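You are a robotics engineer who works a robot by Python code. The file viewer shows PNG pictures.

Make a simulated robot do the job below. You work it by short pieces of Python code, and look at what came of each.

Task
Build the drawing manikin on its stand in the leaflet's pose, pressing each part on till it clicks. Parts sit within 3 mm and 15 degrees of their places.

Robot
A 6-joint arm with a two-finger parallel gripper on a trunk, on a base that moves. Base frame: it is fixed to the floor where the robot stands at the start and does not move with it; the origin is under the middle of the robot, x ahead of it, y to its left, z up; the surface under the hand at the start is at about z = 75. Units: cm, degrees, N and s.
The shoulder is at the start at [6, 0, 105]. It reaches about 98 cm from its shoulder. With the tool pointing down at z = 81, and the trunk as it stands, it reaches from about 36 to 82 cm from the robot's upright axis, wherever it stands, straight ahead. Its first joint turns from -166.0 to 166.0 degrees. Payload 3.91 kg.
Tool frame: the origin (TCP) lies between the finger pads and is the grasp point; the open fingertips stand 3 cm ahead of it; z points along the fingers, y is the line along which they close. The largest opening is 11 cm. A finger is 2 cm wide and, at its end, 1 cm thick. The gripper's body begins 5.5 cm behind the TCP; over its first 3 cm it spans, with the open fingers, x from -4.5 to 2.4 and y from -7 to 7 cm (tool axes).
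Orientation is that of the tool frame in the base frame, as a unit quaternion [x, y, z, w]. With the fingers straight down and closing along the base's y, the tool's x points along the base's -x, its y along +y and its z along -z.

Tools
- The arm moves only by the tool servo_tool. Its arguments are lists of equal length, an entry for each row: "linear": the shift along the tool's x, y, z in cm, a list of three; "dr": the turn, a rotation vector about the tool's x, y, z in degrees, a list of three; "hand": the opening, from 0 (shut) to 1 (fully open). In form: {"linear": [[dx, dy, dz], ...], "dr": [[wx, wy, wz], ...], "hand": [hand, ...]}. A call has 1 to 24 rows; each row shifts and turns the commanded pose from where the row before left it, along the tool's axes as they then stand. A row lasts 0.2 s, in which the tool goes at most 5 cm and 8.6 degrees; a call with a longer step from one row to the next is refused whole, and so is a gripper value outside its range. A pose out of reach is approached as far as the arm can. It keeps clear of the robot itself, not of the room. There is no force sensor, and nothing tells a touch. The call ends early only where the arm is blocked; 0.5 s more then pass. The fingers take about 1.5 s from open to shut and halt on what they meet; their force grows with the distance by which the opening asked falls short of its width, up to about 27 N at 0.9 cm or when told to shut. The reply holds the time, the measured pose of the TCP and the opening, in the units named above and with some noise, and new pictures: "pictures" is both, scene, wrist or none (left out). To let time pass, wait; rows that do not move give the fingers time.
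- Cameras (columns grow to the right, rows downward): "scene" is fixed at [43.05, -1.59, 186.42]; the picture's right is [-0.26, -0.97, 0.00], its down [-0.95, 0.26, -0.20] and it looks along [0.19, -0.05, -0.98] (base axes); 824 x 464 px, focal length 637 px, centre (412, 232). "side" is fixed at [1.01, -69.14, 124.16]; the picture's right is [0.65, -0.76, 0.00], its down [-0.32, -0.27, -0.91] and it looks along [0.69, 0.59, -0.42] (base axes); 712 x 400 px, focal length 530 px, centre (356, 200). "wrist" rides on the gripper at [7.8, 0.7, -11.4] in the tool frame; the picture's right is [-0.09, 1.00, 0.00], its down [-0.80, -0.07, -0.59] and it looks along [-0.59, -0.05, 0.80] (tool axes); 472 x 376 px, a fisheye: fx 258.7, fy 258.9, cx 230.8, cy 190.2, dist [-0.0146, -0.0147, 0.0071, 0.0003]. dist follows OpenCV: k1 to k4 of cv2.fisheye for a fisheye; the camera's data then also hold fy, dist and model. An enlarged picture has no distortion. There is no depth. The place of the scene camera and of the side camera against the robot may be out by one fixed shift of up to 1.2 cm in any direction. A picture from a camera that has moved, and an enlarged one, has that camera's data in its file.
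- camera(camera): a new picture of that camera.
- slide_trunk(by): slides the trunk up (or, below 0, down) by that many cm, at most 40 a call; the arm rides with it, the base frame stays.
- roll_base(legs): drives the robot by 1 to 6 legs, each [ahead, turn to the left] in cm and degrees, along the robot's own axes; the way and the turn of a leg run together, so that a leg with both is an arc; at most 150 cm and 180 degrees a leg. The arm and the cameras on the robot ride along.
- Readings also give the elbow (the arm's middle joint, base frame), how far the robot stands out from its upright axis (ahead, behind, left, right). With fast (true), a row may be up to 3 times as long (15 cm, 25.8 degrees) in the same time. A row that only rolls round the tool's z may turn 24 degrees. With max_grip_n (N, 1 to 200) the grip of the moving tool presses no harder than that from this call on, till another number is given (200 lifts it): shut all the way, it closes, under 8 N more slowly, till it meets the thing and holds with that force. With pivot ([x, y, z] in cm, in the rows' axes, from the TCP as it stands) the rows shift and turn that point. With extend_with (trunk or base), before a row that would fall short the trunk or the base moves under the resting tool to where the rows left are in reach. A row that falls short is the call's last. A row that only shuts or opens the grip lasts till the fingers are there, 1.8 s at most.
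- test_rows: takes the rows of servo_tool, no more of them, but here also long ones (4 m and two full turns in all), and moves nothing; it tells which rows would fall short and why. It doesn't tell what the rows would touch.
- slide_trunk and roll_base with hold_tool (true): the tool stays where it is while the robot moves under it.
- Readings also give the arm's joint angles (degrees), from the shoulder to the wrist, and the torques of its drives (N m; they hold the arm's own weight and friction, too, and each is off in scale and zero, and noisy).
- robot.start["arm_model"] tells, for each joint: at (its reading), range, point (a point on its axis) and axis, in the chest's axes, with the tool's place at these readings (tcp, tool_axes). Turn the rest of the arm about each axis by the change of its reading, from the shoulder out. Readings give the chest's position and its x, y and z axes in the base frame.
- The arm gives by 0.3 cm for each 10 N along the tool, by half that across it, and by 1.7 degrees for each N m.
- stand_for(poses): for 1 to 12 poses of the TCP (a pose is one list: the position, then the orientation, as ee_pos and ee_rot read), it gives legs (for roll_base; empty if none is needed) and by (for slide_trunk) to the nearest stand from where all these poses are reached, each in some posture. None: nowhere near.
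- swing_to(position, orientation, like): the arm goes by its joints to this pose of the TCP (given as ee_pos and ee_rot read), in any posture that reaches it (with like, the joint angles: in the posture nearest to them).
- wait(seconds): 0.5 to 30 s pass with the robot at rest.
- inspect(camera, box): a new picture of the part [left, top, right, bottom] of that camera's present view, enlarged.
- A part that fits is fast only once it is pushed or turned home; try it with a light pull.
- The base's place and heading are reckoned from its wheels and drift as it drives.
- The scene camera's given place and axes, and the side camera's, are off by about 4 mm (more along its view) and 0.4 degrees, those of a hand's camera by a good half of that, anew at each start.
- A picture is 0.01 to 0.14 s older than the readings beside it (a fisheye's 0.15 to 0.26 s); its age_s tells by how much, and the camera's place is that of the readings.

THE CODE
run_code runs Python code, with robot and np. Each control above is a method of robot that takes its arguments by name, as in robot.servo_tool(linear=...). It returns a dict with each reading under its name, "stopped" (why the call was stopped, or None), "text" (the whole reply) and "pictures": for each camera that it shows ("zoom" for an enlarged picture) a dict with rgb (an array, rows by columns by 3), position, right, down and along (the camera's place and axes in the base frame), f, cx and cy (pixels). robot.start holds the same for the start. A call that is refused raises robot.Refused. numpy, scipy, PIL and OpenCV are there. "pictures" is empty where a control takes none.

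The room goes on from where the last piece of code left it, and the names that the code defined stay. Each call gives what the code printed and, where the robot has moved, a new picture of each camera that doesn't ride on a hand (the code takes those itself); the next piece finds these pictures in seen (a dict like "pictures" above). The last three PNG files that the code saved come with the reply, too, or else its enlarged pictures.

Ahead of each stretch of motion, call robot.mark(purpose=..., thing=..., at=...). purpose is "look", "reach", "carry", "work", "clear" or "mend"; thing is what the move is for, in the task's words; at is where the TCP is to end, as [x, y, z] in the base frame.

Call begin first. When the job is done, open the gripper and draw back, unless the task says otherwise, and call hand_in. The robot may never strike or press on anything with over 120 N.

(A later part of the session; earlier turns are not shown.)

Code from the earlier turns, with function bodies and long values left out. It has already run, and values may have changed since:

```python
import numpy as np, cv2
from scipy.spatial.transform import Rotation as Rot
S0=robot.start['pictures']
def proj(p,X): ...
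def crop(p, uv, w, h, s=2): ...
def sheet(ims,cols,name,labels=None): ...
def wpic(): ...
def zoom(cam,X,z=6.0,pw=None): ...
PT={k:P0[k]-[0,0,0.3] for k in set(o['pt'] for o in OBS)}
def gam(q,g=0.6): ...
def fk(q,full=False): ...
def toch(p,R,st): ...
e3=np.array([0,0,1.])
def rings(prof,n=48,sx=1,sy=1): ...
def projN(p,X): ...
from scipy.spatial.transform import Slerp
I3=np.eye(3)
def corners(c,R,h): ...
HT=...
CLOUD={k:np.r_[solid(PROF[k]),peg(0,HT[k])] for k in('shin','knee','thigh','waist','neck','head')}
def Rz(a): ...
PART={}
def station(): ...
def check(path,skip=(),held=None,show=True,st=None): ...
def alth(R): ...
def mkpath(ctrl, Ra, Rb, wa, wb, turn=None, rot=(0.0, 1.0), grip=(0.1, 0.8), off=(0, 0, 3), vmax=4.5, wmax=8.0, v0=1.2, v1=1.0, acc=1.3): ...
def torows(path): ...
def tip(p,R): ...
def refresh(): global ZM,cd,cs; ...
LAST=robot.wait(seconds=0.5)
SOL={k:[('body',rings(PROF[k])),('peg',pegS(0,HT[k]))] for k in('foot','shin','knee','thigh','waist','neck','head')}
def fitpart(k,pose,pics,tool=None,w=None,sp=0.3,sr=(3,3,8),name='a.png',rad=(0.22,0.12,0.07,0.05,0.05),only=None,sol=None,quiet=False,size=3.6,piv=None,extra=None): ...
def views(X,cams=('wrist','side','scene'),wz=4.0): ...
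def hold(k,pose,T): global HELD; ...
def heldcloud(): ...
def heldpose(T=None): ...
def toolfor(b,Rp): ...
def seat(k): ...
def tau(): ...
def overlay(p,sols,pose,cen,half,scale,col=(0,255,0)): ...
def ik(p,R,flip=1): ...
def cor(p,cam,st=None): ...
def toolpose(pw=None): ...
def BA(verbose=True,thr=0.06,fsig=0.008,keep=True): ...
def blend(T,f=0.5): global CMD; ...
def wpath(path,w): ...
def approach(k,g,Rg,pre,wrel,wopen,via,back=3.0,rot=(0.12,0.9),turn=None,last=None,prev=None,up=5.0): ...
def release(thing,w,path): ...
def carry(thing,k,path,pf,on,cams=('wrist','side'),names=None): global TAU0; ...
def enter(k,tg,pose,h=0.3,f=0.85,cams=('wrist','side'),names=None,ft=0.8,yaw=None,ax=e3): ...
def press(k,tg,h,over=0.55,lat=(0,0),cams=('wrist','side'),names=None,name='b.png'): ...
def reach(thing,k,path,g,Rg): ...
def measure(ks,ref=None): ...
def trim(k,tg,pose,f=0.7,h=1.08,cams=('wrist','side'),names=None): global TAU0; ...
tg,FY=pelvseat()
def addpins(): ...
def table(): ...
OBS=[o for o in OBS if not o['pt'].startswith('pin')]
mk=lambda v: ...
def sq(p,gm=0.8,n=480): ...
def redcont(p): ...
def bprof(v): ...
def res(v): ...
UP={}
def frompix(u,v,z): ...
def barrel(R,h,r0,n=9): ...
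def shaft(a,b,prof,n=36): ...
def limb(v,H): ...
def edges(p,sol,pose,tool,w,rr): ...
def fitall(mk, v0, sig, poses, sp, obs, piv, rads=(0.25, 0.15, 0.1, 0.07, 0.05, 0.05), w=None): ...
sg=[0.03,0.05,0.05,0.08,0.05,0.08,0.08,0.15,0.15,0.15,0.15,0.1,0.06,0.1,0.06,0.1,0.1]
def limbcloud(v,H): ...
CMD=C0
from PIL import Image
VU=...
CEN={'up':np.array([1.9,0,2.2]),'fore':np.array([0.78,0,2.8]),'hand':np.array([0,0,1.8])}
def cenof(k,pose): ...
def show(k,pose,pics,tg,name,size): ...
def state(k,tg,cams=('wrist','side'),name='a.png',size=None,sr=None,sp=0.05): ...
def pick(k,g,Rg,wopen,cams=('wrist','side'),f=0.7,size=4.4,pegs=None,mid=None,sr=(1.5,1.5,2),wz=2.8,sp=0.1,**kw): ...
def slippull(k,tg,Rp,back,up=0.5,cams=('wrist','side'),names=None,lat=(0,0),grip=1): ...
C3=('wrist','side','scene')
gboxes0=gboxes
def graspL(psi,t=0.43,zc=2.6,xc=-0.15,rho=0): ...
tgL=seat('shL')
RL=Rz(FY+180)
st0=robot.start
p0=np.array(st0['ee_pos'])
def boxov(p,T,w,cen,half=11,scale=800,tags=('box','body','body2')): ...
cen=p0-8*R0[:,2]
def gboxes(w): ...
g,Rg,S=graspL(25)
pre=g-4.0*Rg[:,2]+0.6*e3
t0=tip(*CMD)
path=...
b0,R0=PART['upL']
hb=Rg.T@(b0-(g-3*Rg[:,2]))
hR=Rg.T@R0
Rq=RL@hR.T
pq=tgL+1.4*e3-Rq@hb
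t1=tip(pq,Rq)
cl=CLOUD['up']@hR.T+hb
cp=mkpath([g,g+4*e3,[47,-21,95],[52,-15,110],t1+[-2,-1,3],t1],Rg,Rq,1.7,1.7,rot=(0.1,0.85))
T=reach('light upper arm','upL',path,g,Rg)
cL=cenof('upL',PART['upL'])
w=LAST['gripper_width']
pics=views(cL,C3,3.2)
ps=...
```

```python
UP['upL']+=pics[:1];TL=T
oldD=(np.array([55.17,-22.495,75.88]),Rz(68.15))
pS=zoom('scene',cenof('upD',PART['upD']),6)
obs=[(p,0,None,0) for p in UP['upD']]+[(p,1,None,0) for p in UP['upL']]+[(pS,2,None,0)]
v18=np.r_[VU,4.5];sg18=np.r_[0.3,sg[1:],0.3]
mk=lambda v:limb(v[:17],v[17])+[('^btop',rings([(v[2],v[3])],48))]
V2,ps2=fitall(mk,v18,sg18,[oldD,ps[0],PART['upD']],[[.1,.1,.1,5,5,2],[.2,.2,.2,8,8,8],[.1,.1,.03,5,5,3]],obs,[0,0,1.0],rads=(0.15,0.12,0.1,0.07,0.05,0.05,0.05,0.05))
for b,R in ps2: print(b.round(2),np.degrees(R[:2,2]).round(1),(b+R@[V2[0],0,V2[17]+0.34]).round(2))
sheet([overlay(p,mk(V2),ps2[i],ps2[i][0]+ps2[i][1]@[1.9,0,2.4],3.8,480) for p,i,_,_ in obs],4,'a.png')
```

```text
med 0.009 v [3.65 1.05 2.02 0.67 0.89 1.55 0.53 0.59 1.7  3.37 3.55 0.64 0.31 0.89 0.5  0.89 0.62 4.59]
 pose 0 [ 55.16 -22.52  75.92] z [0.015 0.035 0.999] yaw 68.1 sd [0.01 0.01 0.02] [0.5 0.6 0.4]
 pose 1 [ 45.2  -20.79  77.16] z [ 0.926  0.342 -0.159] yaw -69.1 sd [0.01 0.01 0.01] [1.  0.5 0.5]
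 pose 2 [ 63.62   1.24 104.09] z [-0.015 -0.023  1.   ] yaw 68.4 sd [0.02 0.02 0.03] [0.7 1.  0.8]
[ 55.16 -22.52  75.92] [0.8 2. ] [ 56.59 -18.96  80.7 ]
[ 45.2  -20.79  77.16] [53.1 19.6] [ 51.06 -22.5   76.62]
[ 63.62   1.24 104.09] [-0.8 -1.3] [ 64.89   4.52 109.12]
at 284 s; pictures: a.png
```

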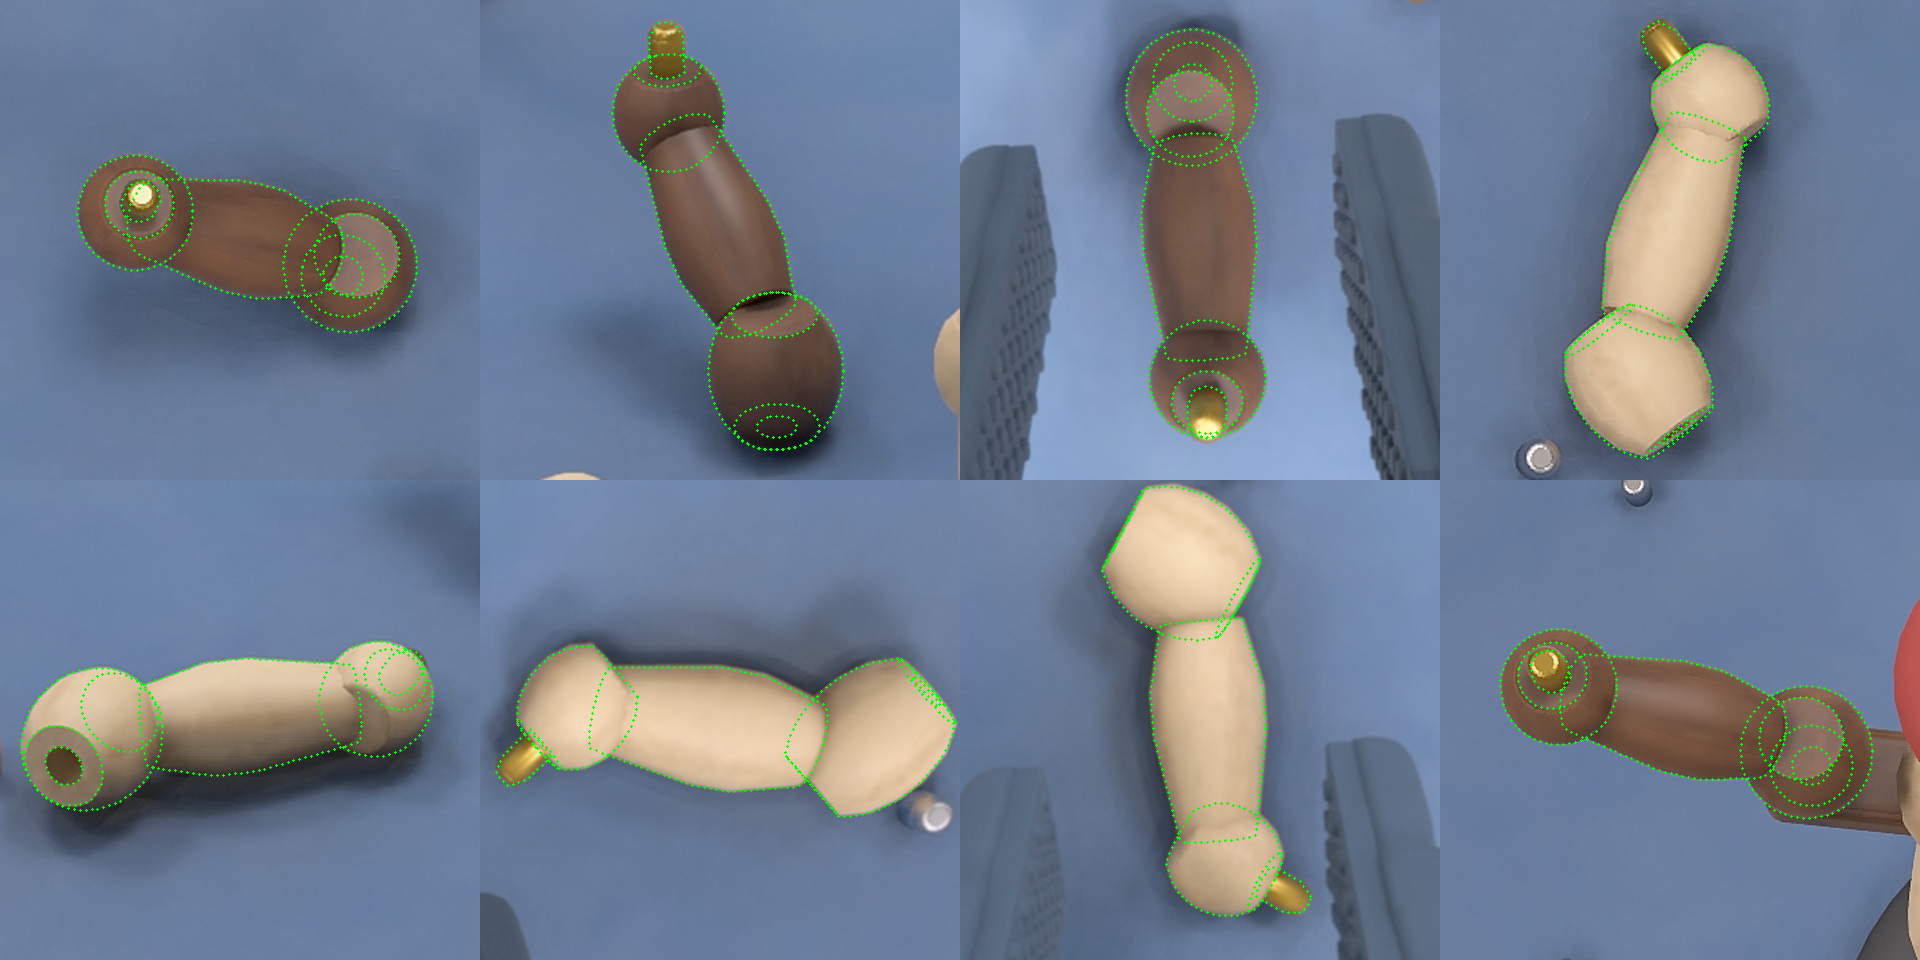

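```python
v18=V2.copy();v18[0]=3.61;v18[17]=4.63;sg18=np.r_[0.005,sg[1:],0.015]
V2,ps2=fitall(mk,v18,sg18,ps2,[[.1,.1,.1,5,5,2],[.2,.2,.2,8,8,8],[.1,.1,.03,5,5,3]],obs,[0,0,1.0],rads=(0.1,0.07,0.05,0.05))
VU=V2[:17];HT['up']=V2[17];SOL['up']=[s for s in limb(VU,HT['up']) if s[0][0] not in '_^'];CLOUD['up']=limbcloud(VU,HT['up'])
PART['upL']=ps2[1];PART['upD']=(np.array([63.61,1.22,104.11]),Rz(FY));PT['upD']=PART['upD'][0]+Rz(FY)@[3.6,0,4.63+0.34]
A_=np.array([VU[7],0,VU[8]]);B_=np.array([VU[9],0,VU[10]]);dS=(B_-A_)/np.linalg.norm(B_-A_)
g,Rg,S=graspL(25,t=0.43,zc=2.55,xc=-0.1);print(g,S,alth(Rg))
check(mkpath([tip(*CMD),g],CMD[1],Rg,3.3,3.3));check([(g-3*Rg[:,2],Rg,1.65)]*2)
```

```text
med 0.009 v [3.61 1.05 2.02 0.67 0.9  1.55 0.53 0.58 1.7  3.34 3.59 0.64 0.31 0.89 0.5  0.89 0.62 4.63]
 pose 0 [ 55.16 -22.53  75.92] z [0.019 0.046 0.999] yaw 68.1 sd [0.01 0.01 0.02] [0.3 0.5 0.4]
 pose 1 [ 45.2  -20.78  77.16] z [ 0.93   0.332 -0.157] yaw -69.8 sd [0.01 0.01 0.01] [1.  0.5 0.2]
 pose 2 [ 63.62   1.23 104.09] z [-0.01  -0.012  1.   ] yaw 68.5 sd [0.02 0.02 0.03] [0.6 0.9 0.8]
[ 47.92  -21.437  76.513] [ 48.147 -21.602  76.879] (np.float64(144.13117271060466), np.float64(-25.000000000000004))
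clear: {'tip': (0.16, 'mat', 3), 'finger': (1.33, 'upL', 3), 'body': (2.26, 'foreL', 3), 'body2': (3.27, 'foreL', 3), 'box': (1.25, 'foreL', 3)} rows 3
  q min [ 33  25 104   1  69   2] max [ 33  27 109   1  76   2] end [ 33  27 109   1  69   2] max step [0 1 2 0 3 0]
clear: {'tip': (-0.05, 'upL', 1), 'finger': (0.87, 'upL', 0), 'body': (2.26, 'foreL', 0), 'body2': (3.27, 'foreL', 1), 'box': (1.25, 'foreL', 0)} rows 1
  q min [ 33  27 109   1  69   2] max [ 33  27 109   1  69   2] end [ 33  27 109   1  69   2] max step [0 0 0 0 0 0]
at 284 s; pictures: none, as the robot has not moved
```

```python
b0=PART['upL']
T=pick('upL',g+0.03*e3,Rg,3.3,pegs=[],sr=(4,4,4),sp=0.2,f=0.6)
print('tip',tip(*T)-g)
mkU=lambda v:limb(VU,HT['up'])+[('^btop',rings([(VU[2],VU[3])],48))]
def lfit(mk,pose,pics,T,sp=(.1,.1,.1,3,3,3),piv=(1.9,0,2.4),name='a.png',size=4.2,cen=None,rads=(0.15,0.1,0.07,0.05,0.05),tg=None):
    w=LAST['gripper_width'];v_,ps=fitall(mk,[0.],[1.],[pose],[sp],[(p,0,T,w) for p in pics],piv,rads=rads)
    c=ps[0][0]+ps[0][1]@np.array(piv if cen is None else cen)
    if name: sheet([overlay(p,[s for s in mk(0) if s[0][0] not in '_^' or (s[0][0]=='_' and (p['position']-c)@ps[0][1][:,2]<0)],ps[0],c,size,600) for p in pics],len(pics),name)
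    return ps[0]
pics=views(cenof('upL',b0),C3,2.8);pose=lfit(mkU,heldpose(T),pics[:2],T,name='b.png');hold('upL',pose,T);print(np.degrees(Rot.from_matrix(pose[1]@b0[1].T).as_rotvec()),pose[0]-b0[0])
PLP=pics
```

```text
t 286.6 at [ 48.832 -22.287  79.112] -cmd [-0.11 -0.11 -0.15] ee-cmd [ 0.03  0.01 -0.19] ang [ 0.24 -0.06  0.02] w 1.6 zt 87.98 q [ 33.1  27.4 108.8   1.5  68.8   2. ]
located by ['pin4'] shift [ 0.2   0.06 -0.03] ee [ 0.15  0.12 -0.04] true-cmd [ 0.08 -0.04 -0.18]
upL fit base [ 45.317 -20.789  77.111] shift [ 0.118 -0.012 -0.046] turn [ 0.  -0.7 -0.1] tilt [53.4 18.9] yaw -69.9 sd [0.01 0.01 0.03] [1.6 1.  0.3] med|e| 0.012
in hand [ 2.654 -1.021  3.411]
tip [ 0.086 -0.032 -0.152]
med 0.018 v [0.]
 pose 0 [ 45.3  -20.78  77.09] z [ 0.934  0.328 -0.14 ] yaw -70.0 sd [0.01 0.01 0.02] [1.4 0.7 0.3]
in hand [ 2.662 -1.018  3.434]
[-0.236 -1.118 -0.189] [ 0.105  0.001 -0.063]
at 287 s; pictures: scene, side, a.png, b.png
```

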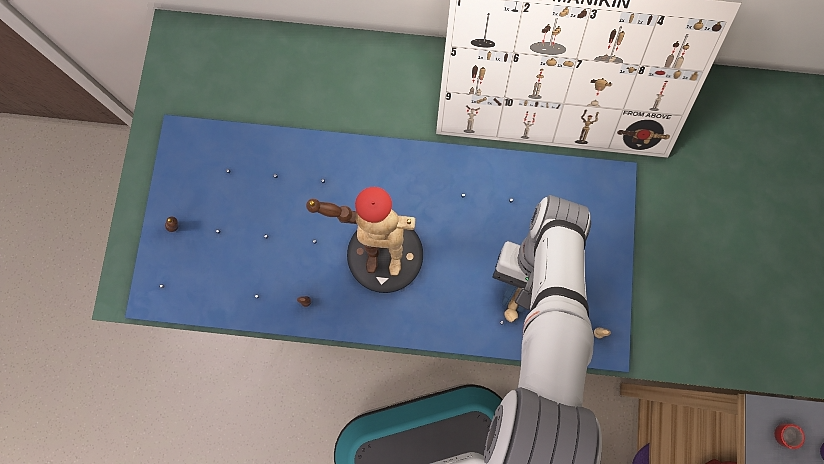

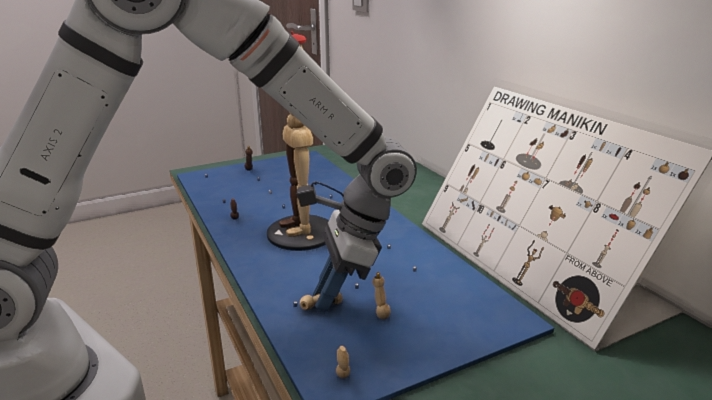

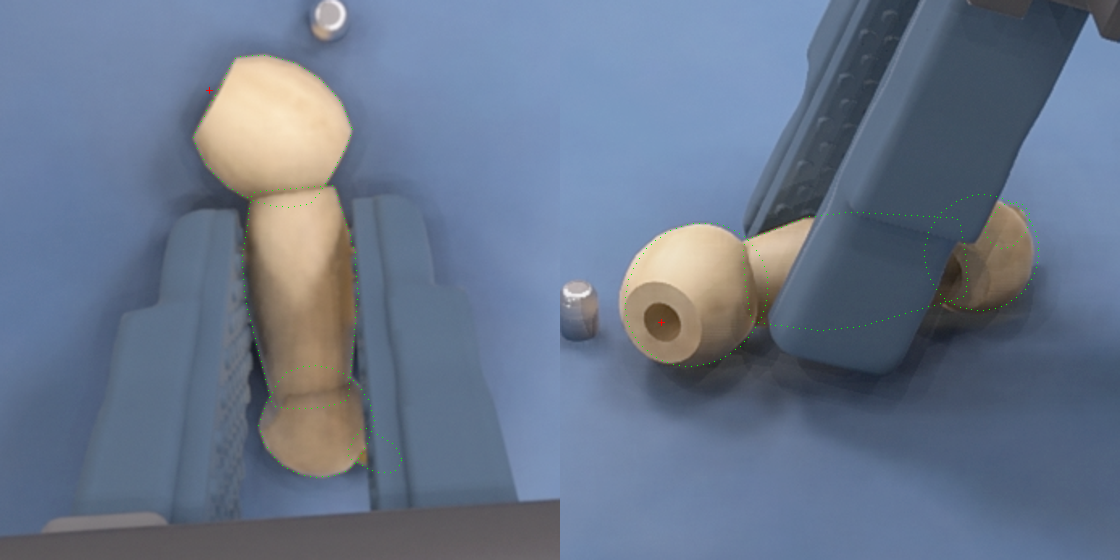

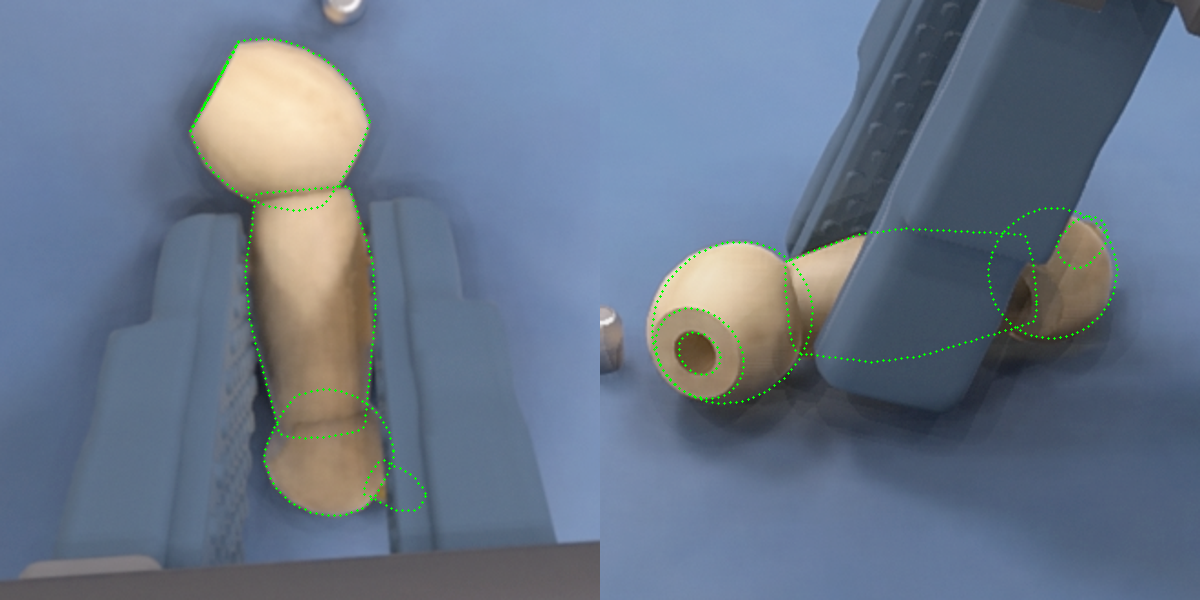

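```python
pw_=lfit(mkU,b0,PLP[1:2],T,sp=(.05,.05,.03,2,2,1),name=None,piv=(0,0,1))
print(np.degrees(Rot.from_matrix(pw_[1]@b0[1].T).as_rotvec()),pw_[0]-b0[0])
ph=lfit(mkU,pw_,PLP[:1],T,sp=(.2,.2,.08,0.7,0.7,1),name=None);print(np.degrees(Rot.from_matrix(ph[1]@pw_[1].T).as_rotvec()),ph[0]-pw_[0])
sheet([overlay(PLP[0],mkU(0),ph,cenof('upL',ph),4,600),overlay(PLP[1],mkU(0),pw_,cenof('upL',ph),4,600),overlay(PLP[2],mkU(0),pw_,cenof('upL',ph),4,600)],3,'a.png')
hold('upL',ph,T)
tg=seat('shL');RL=Rz(FY+180)
Tt=(T[0]-(ph[0]-pw_[0]),T[1]);print('true-cmd',Tt[0]-CMD[0])
pq,Rq=toolfor(tg+1.4*e3,RL);t1=tip(pq,Rq);t0=tip(*CMD)
qa=ik(*toch(CMD[0]+4*e3,CMD[1],station()));qb=ik(*toch(pq,Rq,station()));print(qa.round(),qb.round())
st=station()
for s in np.linspace(0,1,11):
    p_,R_=fk(qa+s*(qb-qa));print(round(s,1),tip(p_+[st[0],st[1],st[3]],R_).round(1),R_[:,2].round(2))
```

```text
med 0.006 v [0.]
 pose 0 [ 45.21 -20.79  77.16] z [ 0.929  0.332 -0.163] yaw -69.7 sd [0.02 0.03 0.02] [1.3 0.7 0.6]
[-0.152  0.301  0.031] [ 0.011 -0.01   0.006]
med 0.005 v [0.]
 pose 0 [ 45.33 -20.79  77.14] z [ 0.93   0.329 -0.161] yaw -69.9 sd [0.01 0.01 0.05] [0.7 0.6 0.3]
[ 0.045 -0.097 -0.162] [ 0.118 -0.006 -0.022]
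in hand [ 2.656 -1.018  3.379]
true-cmd [-0.035 -0.036 -0.162]
[ 33.  24. 107.   1.  74.   2.] [ 22. -17. 141. 135.  37. -89.]
0.0 [ 47.9 -21.4  80.5] [-0.34  0.25 -0.91]
0.1 [ 50.9 -16.4  82.1] [-0.15  0.38 -0.91]
0.2 [ 54.  -12.   84.4] [ 0.04  0.48 -0.88]
0.3 [56.9 -8.6 87.4] [ 0.24  0.54 -0.81]
0.4 [59.5 -6.  90.9] [ 0.42  0.57 -0.7 ]
0.5 [61.5 -4.5 94.6] [ 0.59  0.56 -0.59]
0.6 [62.8 -3.9 98.3] [ 0.73  0.5  -0.46]
0.7 [ 63.3  -4.1 101.7] [ 0.84  0.42 -0.34]
0.8 [ 63.1  -5.1 104.5] [ 0.92  0.31 -0.23]
0.9 [ 62.1  -6.5 106.7] [ 0.97  0.18 -0.15]
1.0 [ 60.4  -8.2 107.9] [ 0.99  0.05 -0.09]
at 287 s; pictures: a.png
```

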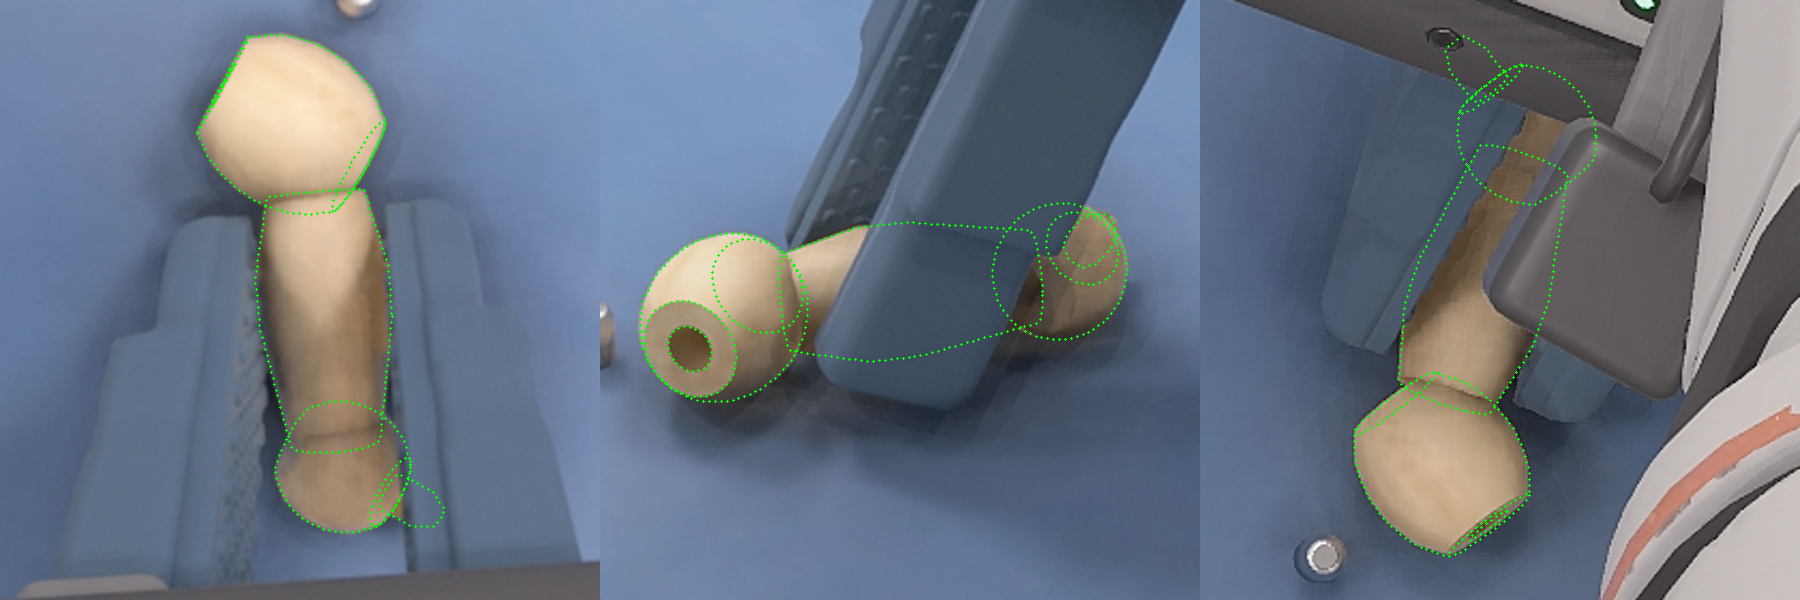

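```python
ii=[i for i,o in enumerate(OBS) if o['pt']=='pin4' and o['cam']=='wrist'];del OBS[ii[-1]];BA(False);refresh();print(PT['pin4'],PT['shL'])
CMD[0]=CMD[0]+0.4*(Tt[0]-CMD[0]);tg=seat('shL')
pq,Rq=toolfor(tg+1.5*e3,RL);t1=tip(pq,Rq);t0=tip(*CMD)+1.3*e3
path=[(CMD[0],CMD[1],0.)]+mkpath([t0,t0+4*e3,[48,-20,95],[52,-14,109],t1+[-2.0,-1.2,3],t1],CMD[1],Rq,0,0,rot=(0.1,0.85),v0=1.6)
check(wpath(path,1.6)[1:],held=heldcloud());pf,_=toolfor(tg,RL);check([(pf,Rq,1.6),(pf,Rq,3.0)])
print(np.array([np.r_[tip(a,b),ik(*toch(a,b,station()))] for a,b,c in path]).round().astype(int))
lin,dr,h=torows(path+[(pf-0.5*e3,Rq,0)]);r=robot.test_rows(linear=lin,dr=dr,hand=h);print(r['text'])
```

```text
[ 45.386 -18.668  76.213] [ 60.527  -6.597 104.444]
clear: {'tip': (1.43, 'mat', 0), 'finger': (2.81, 'chest', 18), 'body': (2.89, 'foreL', 0), 'body2': (4.52, 'foreL', 0), 'box': (1.87, 'foreL', 0), 'held': (0.85, 'chest', 18)} rows 18
  q min [ 22 -23 106   1  36 -89] max [ 50  26 142 135  77   2] end [ 22 -17 140 135  37 -89] max step [10  6  3 16  7 11]
clear: {'tip': (0.96, 'chest', 1), 'finger': (2.1, 'chest', 0)} rows 1
  q min [ 22 -16 142 138  39 -93] max [ 22 -16 142 138  39 -93] end [ 22 -16 142 138  39 -93] max step [0 0 0 0 0 0]
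[[ 48 -21  76  33  27 109   1  69   2]
 [ 48 -21  78  33  26 108   1  71   2]
 [ 48 -21  80  33  24 107   1  74   2]
 [ 48 -21  83  33  21 106   2  77   2]
 [ 48 -21  87  35  15 108   6  76   0]
 [ 48 -20  89  37  10 110  11  72  -3]
 [ 48 -20  91  39   5 113  16  69  -7]
 [ 48 -20  93  41   1 116  22  66 -11]
 [ 49 -19  94  43  -3 118  28  63 -15]
 [ 49 -19  96  46  -7 121  35  61 -20]
 [ 49 -18  98  47 -10 124  43  59 -25]
 [ 50 -17 100  49 -13 127  51  57 -30]
 [ 50 -17 102  50 -16 130  61  55 -36]
 [ 51 -16 104  49 -19 133  70  53 -43]
 [ 52 -15 105  48 -21 137  82  51 -50]
 [ 53 -14 107  45 -22 140  95  49 -59]
 [ 54 -13 109  39 -23 142 111  46 -70]
 [ 57 -10 110  30 -22 141 121  39 -77]
 [ 60  -9 109  24 -19 140 130  36 -84]
 [ 60  -8 108  22 -17 140 135  37 -89]]
every row is in reach
at 287 s; pictures: scene, side
```

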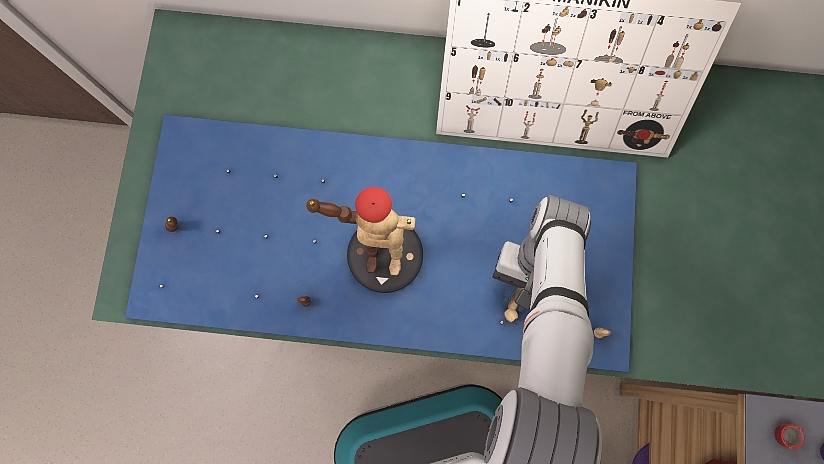

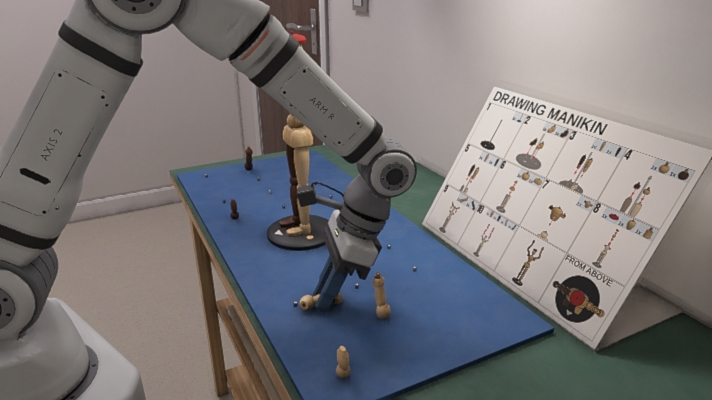

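```python
def subdiv(path,lim=10.5,maxn=24):
    qs=[ik(*toch(a,b,station())) for a,b,c in path];out=[path[0]]
    for i in range(1,len(path)):
        if np.abs(qs[i]-qs[i-1]).max()>lim: out.append(((path[i][0]+path[i-1][0])/2,Slerp([0,1],Rot.from_matrix([path[i-1][1],path[i][1]]))(0.5).as_matrix(),(path[i][2]+path[i-1][2])/2))
        out.append(path[i])
    return out
pq,Rq=toolfor(tg+1.6*e3,RL);t1=tip(pq,Rq)
path=[(CMD[0],CMD[1],0.)]+mkpath([t0,t0+4*e3,[48,-20,95],[52,-14,109],t1+[-2.0,-1.2,3],t1],CMD[1],Rq,0,0,rot=(0.1,0.85),v0=1.6,v1=0.8,acc=1.0)
path=subdiv(path,11);print(len(path));b_=check(wpath(path,1.6)[1:],held=heldcloud())
assert len(path)<=25 and min(v[0] for v in b_.values())>0.7
NM=table()+['shL','upD']
tg,pose=carry('light upper arm','upL',path,pf,'shL',cams=C3,names=NM)
pw=wpic();Image.fromarray(cv2.resize(pw['rgb'],None,fx=2,fy=2,interpolation=cv2.INTER_CUBIC)).save('b.png')
```

```text
24
clear: {'tip': (1.43, 'mat', 0), 'finger': (2.86, 'chest', 22), 'body': (2.89, 'foreL', 0), 'body2': (4.52, 'foreL', 0), 'box': (1.87, 'foreL', 0), 'held': (0.93, 'chest', 22)} rows 22
  q min [ 22 -23 106   1  36 -89] max [ 50  26 142 135  77   2] end [ 22 -17 140 135  37 -89] max step [ 7  5  3 10  5  7]
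t 292.2 at [ 57.707  -8.459 108.407] -cmd [ 0.25 -0.13  0.04] ee-cmd [0.25 0.08 0.06] ang [ 0.06  0.14 -0.23] w 1.6 zt 87.98 q [ 21.8 -16.6 140.  135.5  36.2 -89.4]
located by ['shL', 'upD'] shift [-0.06  0.07 -0.04] ee [0.   0.21 0.02] true-cmd [ 0.19 -0.06  0.  ]
hand says [ 0.19 -0.07  1.56] [ 0.1 -0.1] part says [ 0.18 -0.08  1.55] tilt [-0.1  0.2] yaw -111.5
at 292 s; pictures: scene, side, a.png, b.png
```

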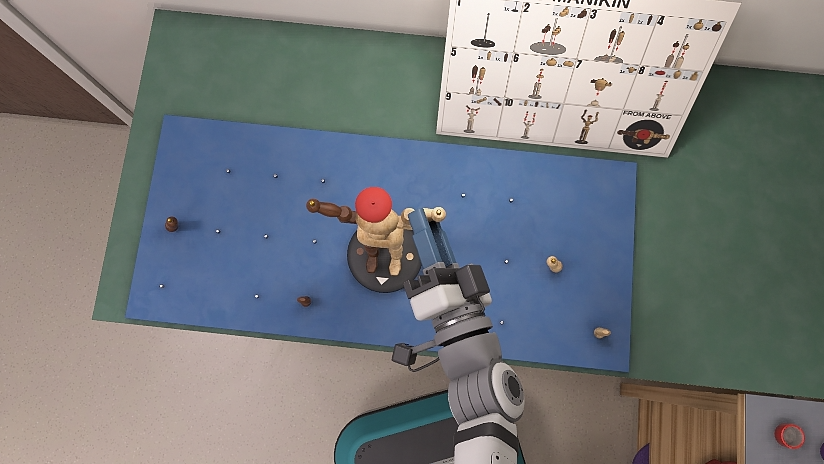

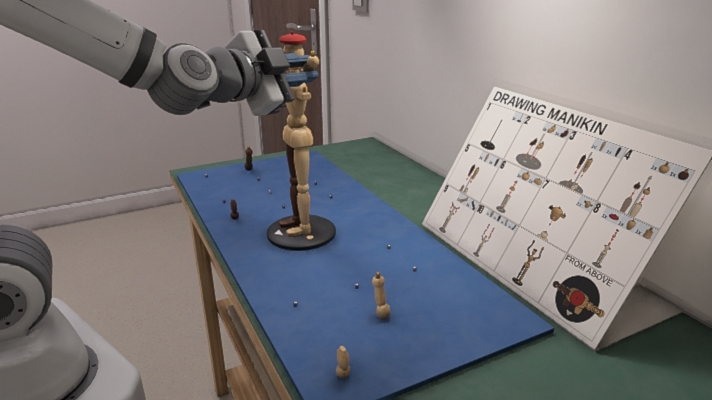

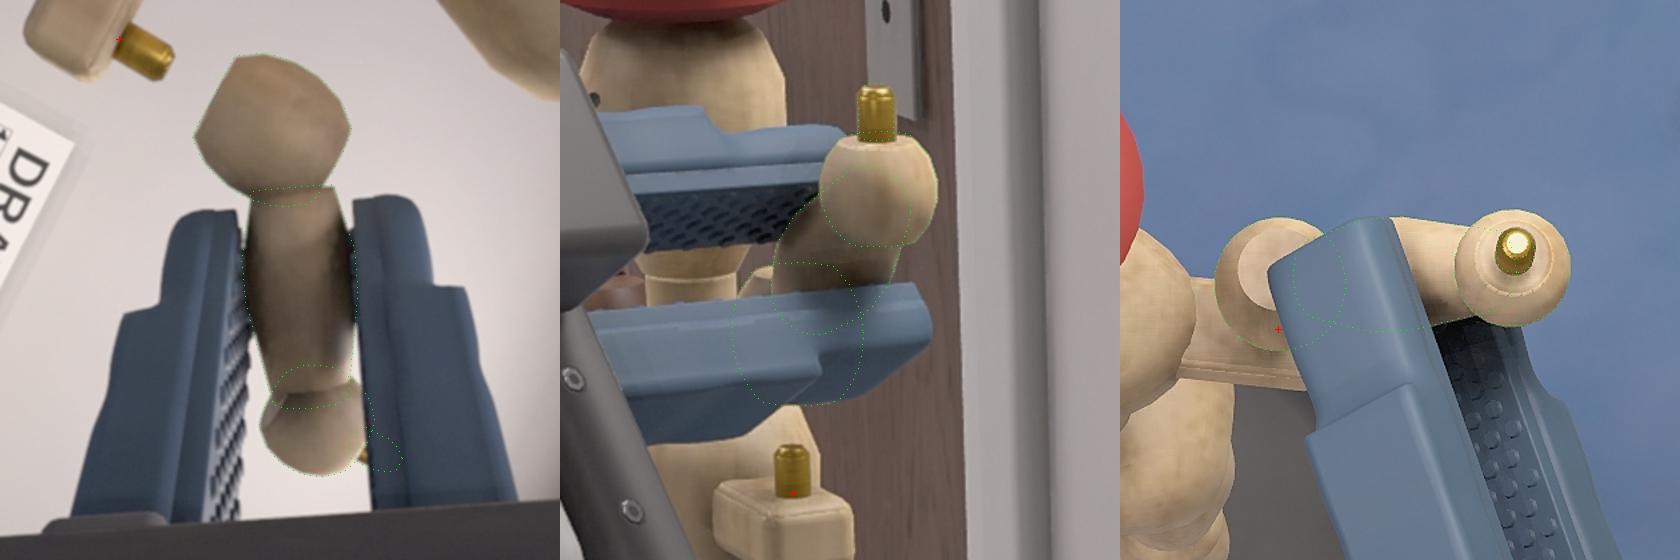

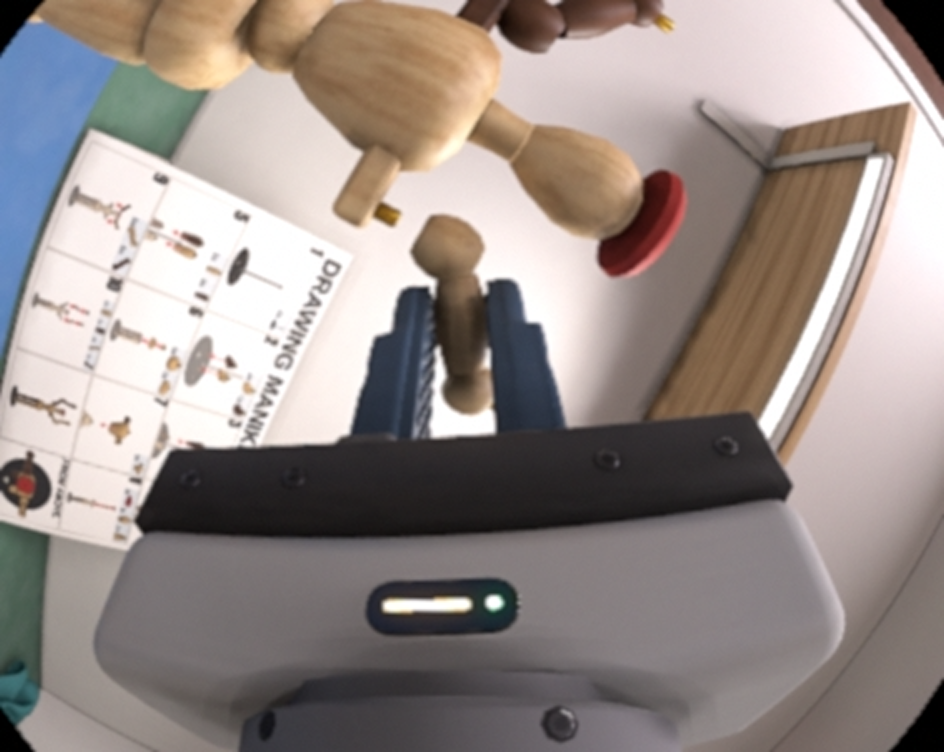

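```python
pose=trim('upL',tg,pose,f=0.8,h=1.05,cams=C3,names=NM)
if np.hypot(*(pose[0]-tg)[:2])<0.18:
    blend(toolpose(),0.85)
    pose=enter('upL',tg,pose,cams=C3,names=['upD'],yaw=FY+180,f=0.9)
```

```text
in hand [ 2.656 -1.03   3.37 ]
t 293.5 at [ 57.507  -8.292 107.85 ] -cmd [ 0.19 -0.03 -0.01] ee-cmd [ 0.36  0.1  -0.04] ang [ 0.03  0.19 -0.16] w 1.6 zt 87.98 q [ 21.5 -16.4 140.7 136.7  36.8 -90.7]
located by ['shL', 'upD'] shift [0.07 0.04 0.01] ee [ 0.17  0.13 -0.03] true-cmd [ 0.26  0.01 -0.01]
hand says [0.1  0.05 1.04] [-0.1  0.2] part says [0.1  0.06 1.04] tilt [-0.4  0.4] yaw -111.3
in hand [ 2.657 -1.029  3.373]
t 294.9 at [ 57.43   -8.39  107.223] -cmd [-0.02 -0.08  0.1 ] ee-cmd [ 0.01 -0.01 -0.03] ang [-0.12  0.2   0.1 ] w 1.6 zt 87.98 q [ 21.8 -15.9 141.4 137.   37.5 -91.2]
located by ['upD'] shift [ 0.01  0.06 -0.08] ee [ 0.03  0.07 -0.12] true-cmd [-0.01 -0.02  0.02]
F [-0.5 -0.5 -0.1]
hand says [-0.05 -0.02  0.31] [0.1 0.2] part says [-0.02 -0.02  0.31] tilt [-0.2  0.3] yaw -111.1
at 295 s; pictures: scene, side, a.png
```

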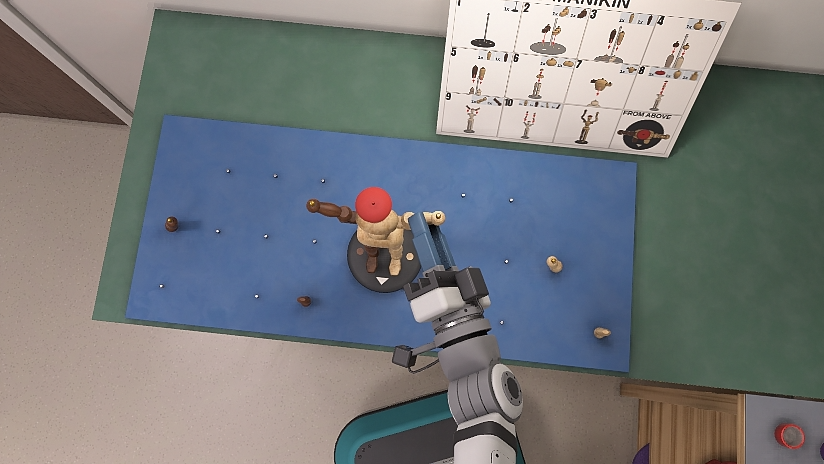

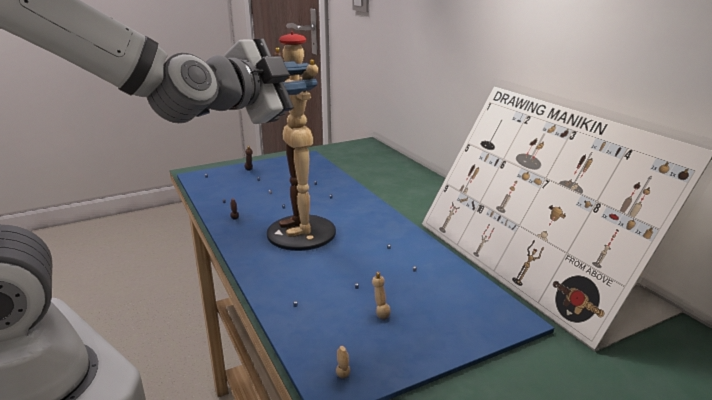

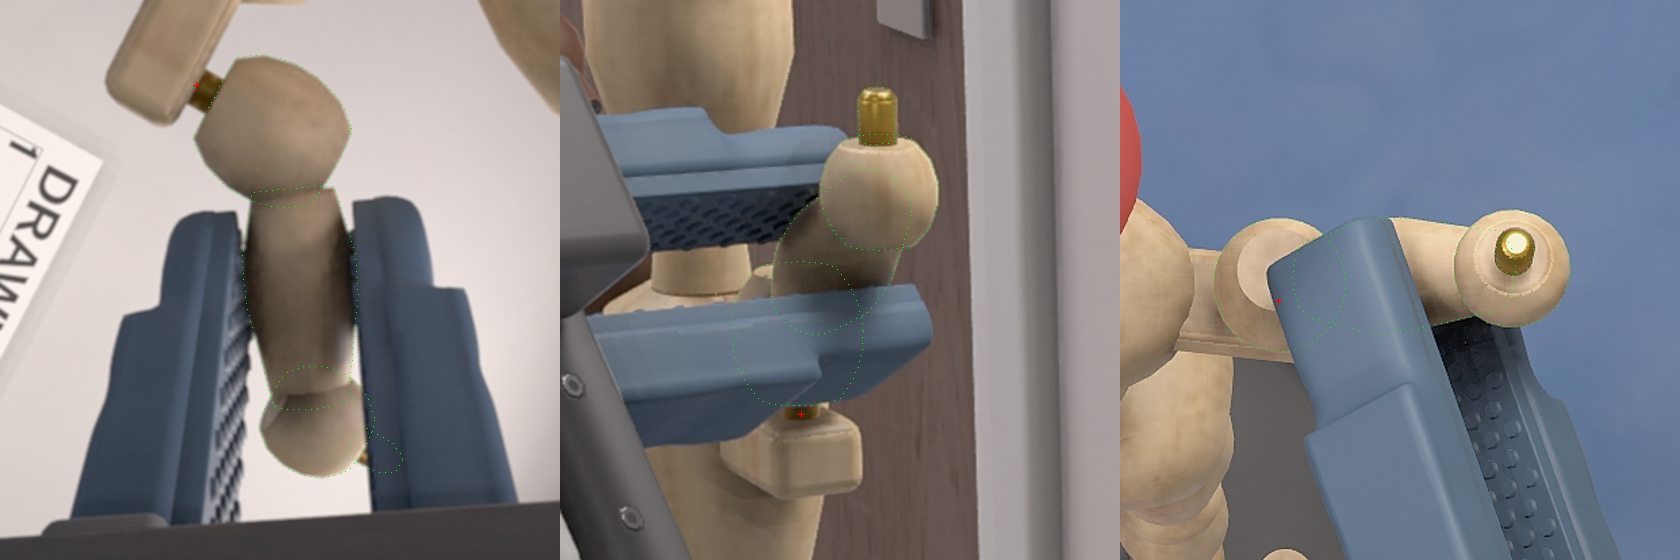

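```python
robot.mark(purpose='work',thing='light upper arm',at=pf.round(2).tolist())
pose,F=press('upL',tg,pose[0][2]-tg[2],0.3,(0,0),C3,['upD'])
sheet([sq(zoom('wrist',tg+0.5*e3,6),0.7,600)],1,'a.png')
```

```text
t 296.1 at [ 57.39   -8.341 106.789] -cmd [-0.06 -0.03  0.28] ee-cmd [0.04 0.   0.14] ang [-0.11 -0.5   0.15] w 1.6 zt 87.98 q [ 22.  -15.4 142.1 138.3  39.  -92.9]
located by ['upD'] shift [ 0.03  0.07 -0.07] ee [ 0.1   0.03 -0.14] true-cmd [-0.03  0.04  0.2 ]
pressed F [-0.7  0.2  4.4]
hand says [-0.04  0.05 -0.08] [-0.6  0.2] part says [ 0.01  0.03 -0.07] tilt [-0.9  0.2] yaw -111.5
at 296 s; pictures: scene, side, b.png, a.png
```

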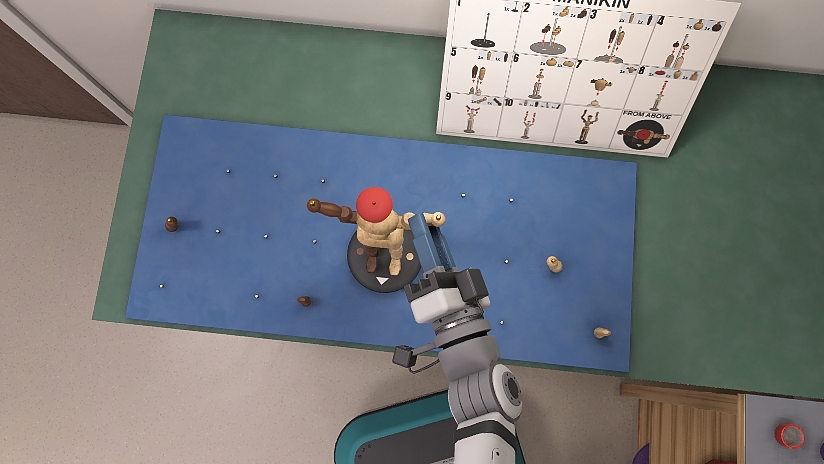

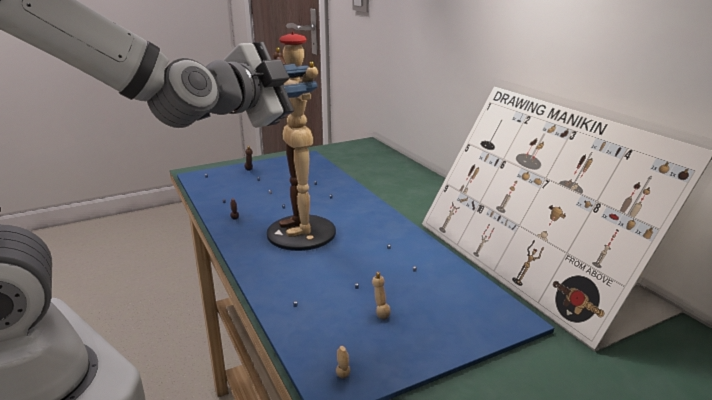

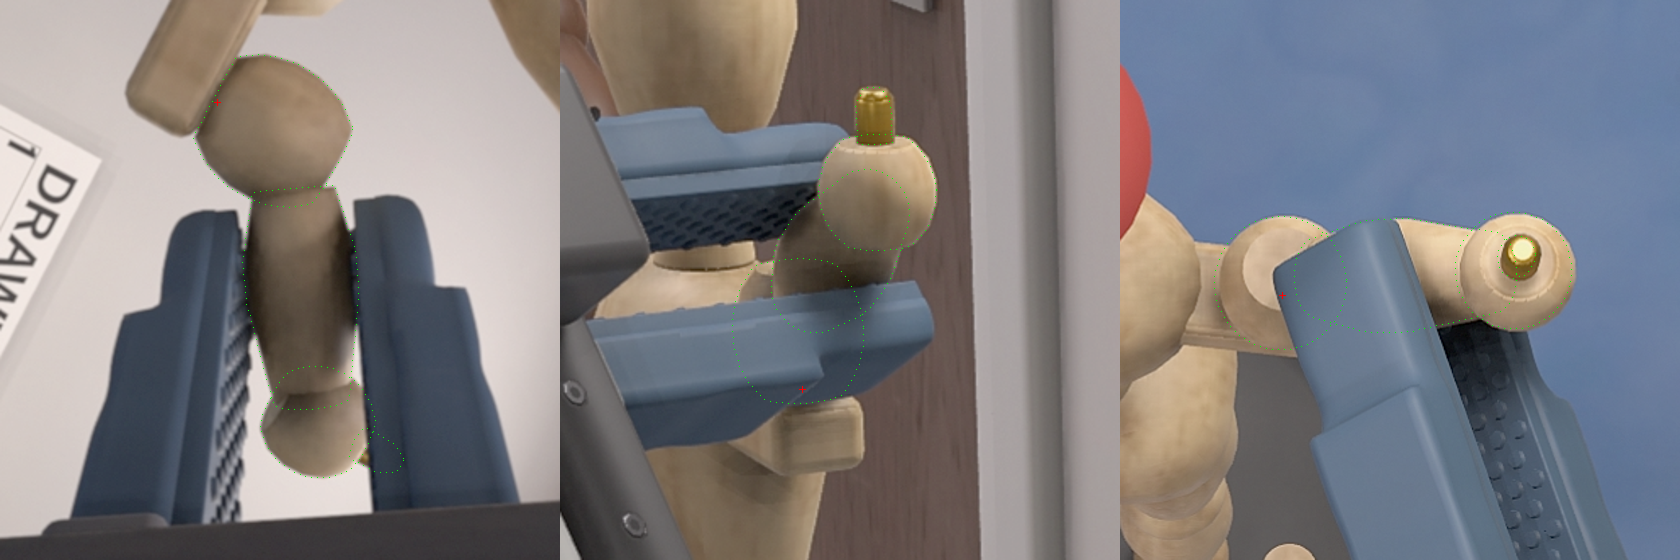

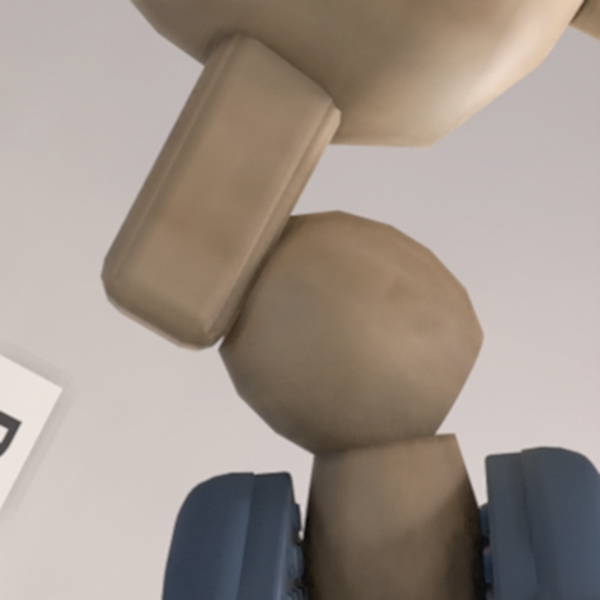

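```python
pose=slippull('upL',tg,RL,0.24,0.2,C3,['upD'])
sheet([sq(zoom('wrist',tg+0.5*e3,6),0.7,600)],1,'b.png')
```

```text
t 298.1 at [ 57.307  -8.304 106.973] -cmd [-0.15  0.01  0.02] ee-cmd [ 0.08  0.15 -0.17] ang [-0.07 -0.07  0.19] w 1.73 zt 87.98 q [ 21.8 -15.7 141.8 137.5  38.1 -91.9]
located by ['upD'] shift [ 0.13  0.01 -0.11] ee [ 0.22  0.14 -0.19] true-cmd [-0.01  0.02 -0.09]
pull F [ 1.4  0.2 -3.2] hand says [-0.04  0.03  0.04]
part says [0.02 0.01 0.01] tilt [-0.2  0.6] yaw -112.3
at 298 s; pictures: scene, side, a.png, b.png
```

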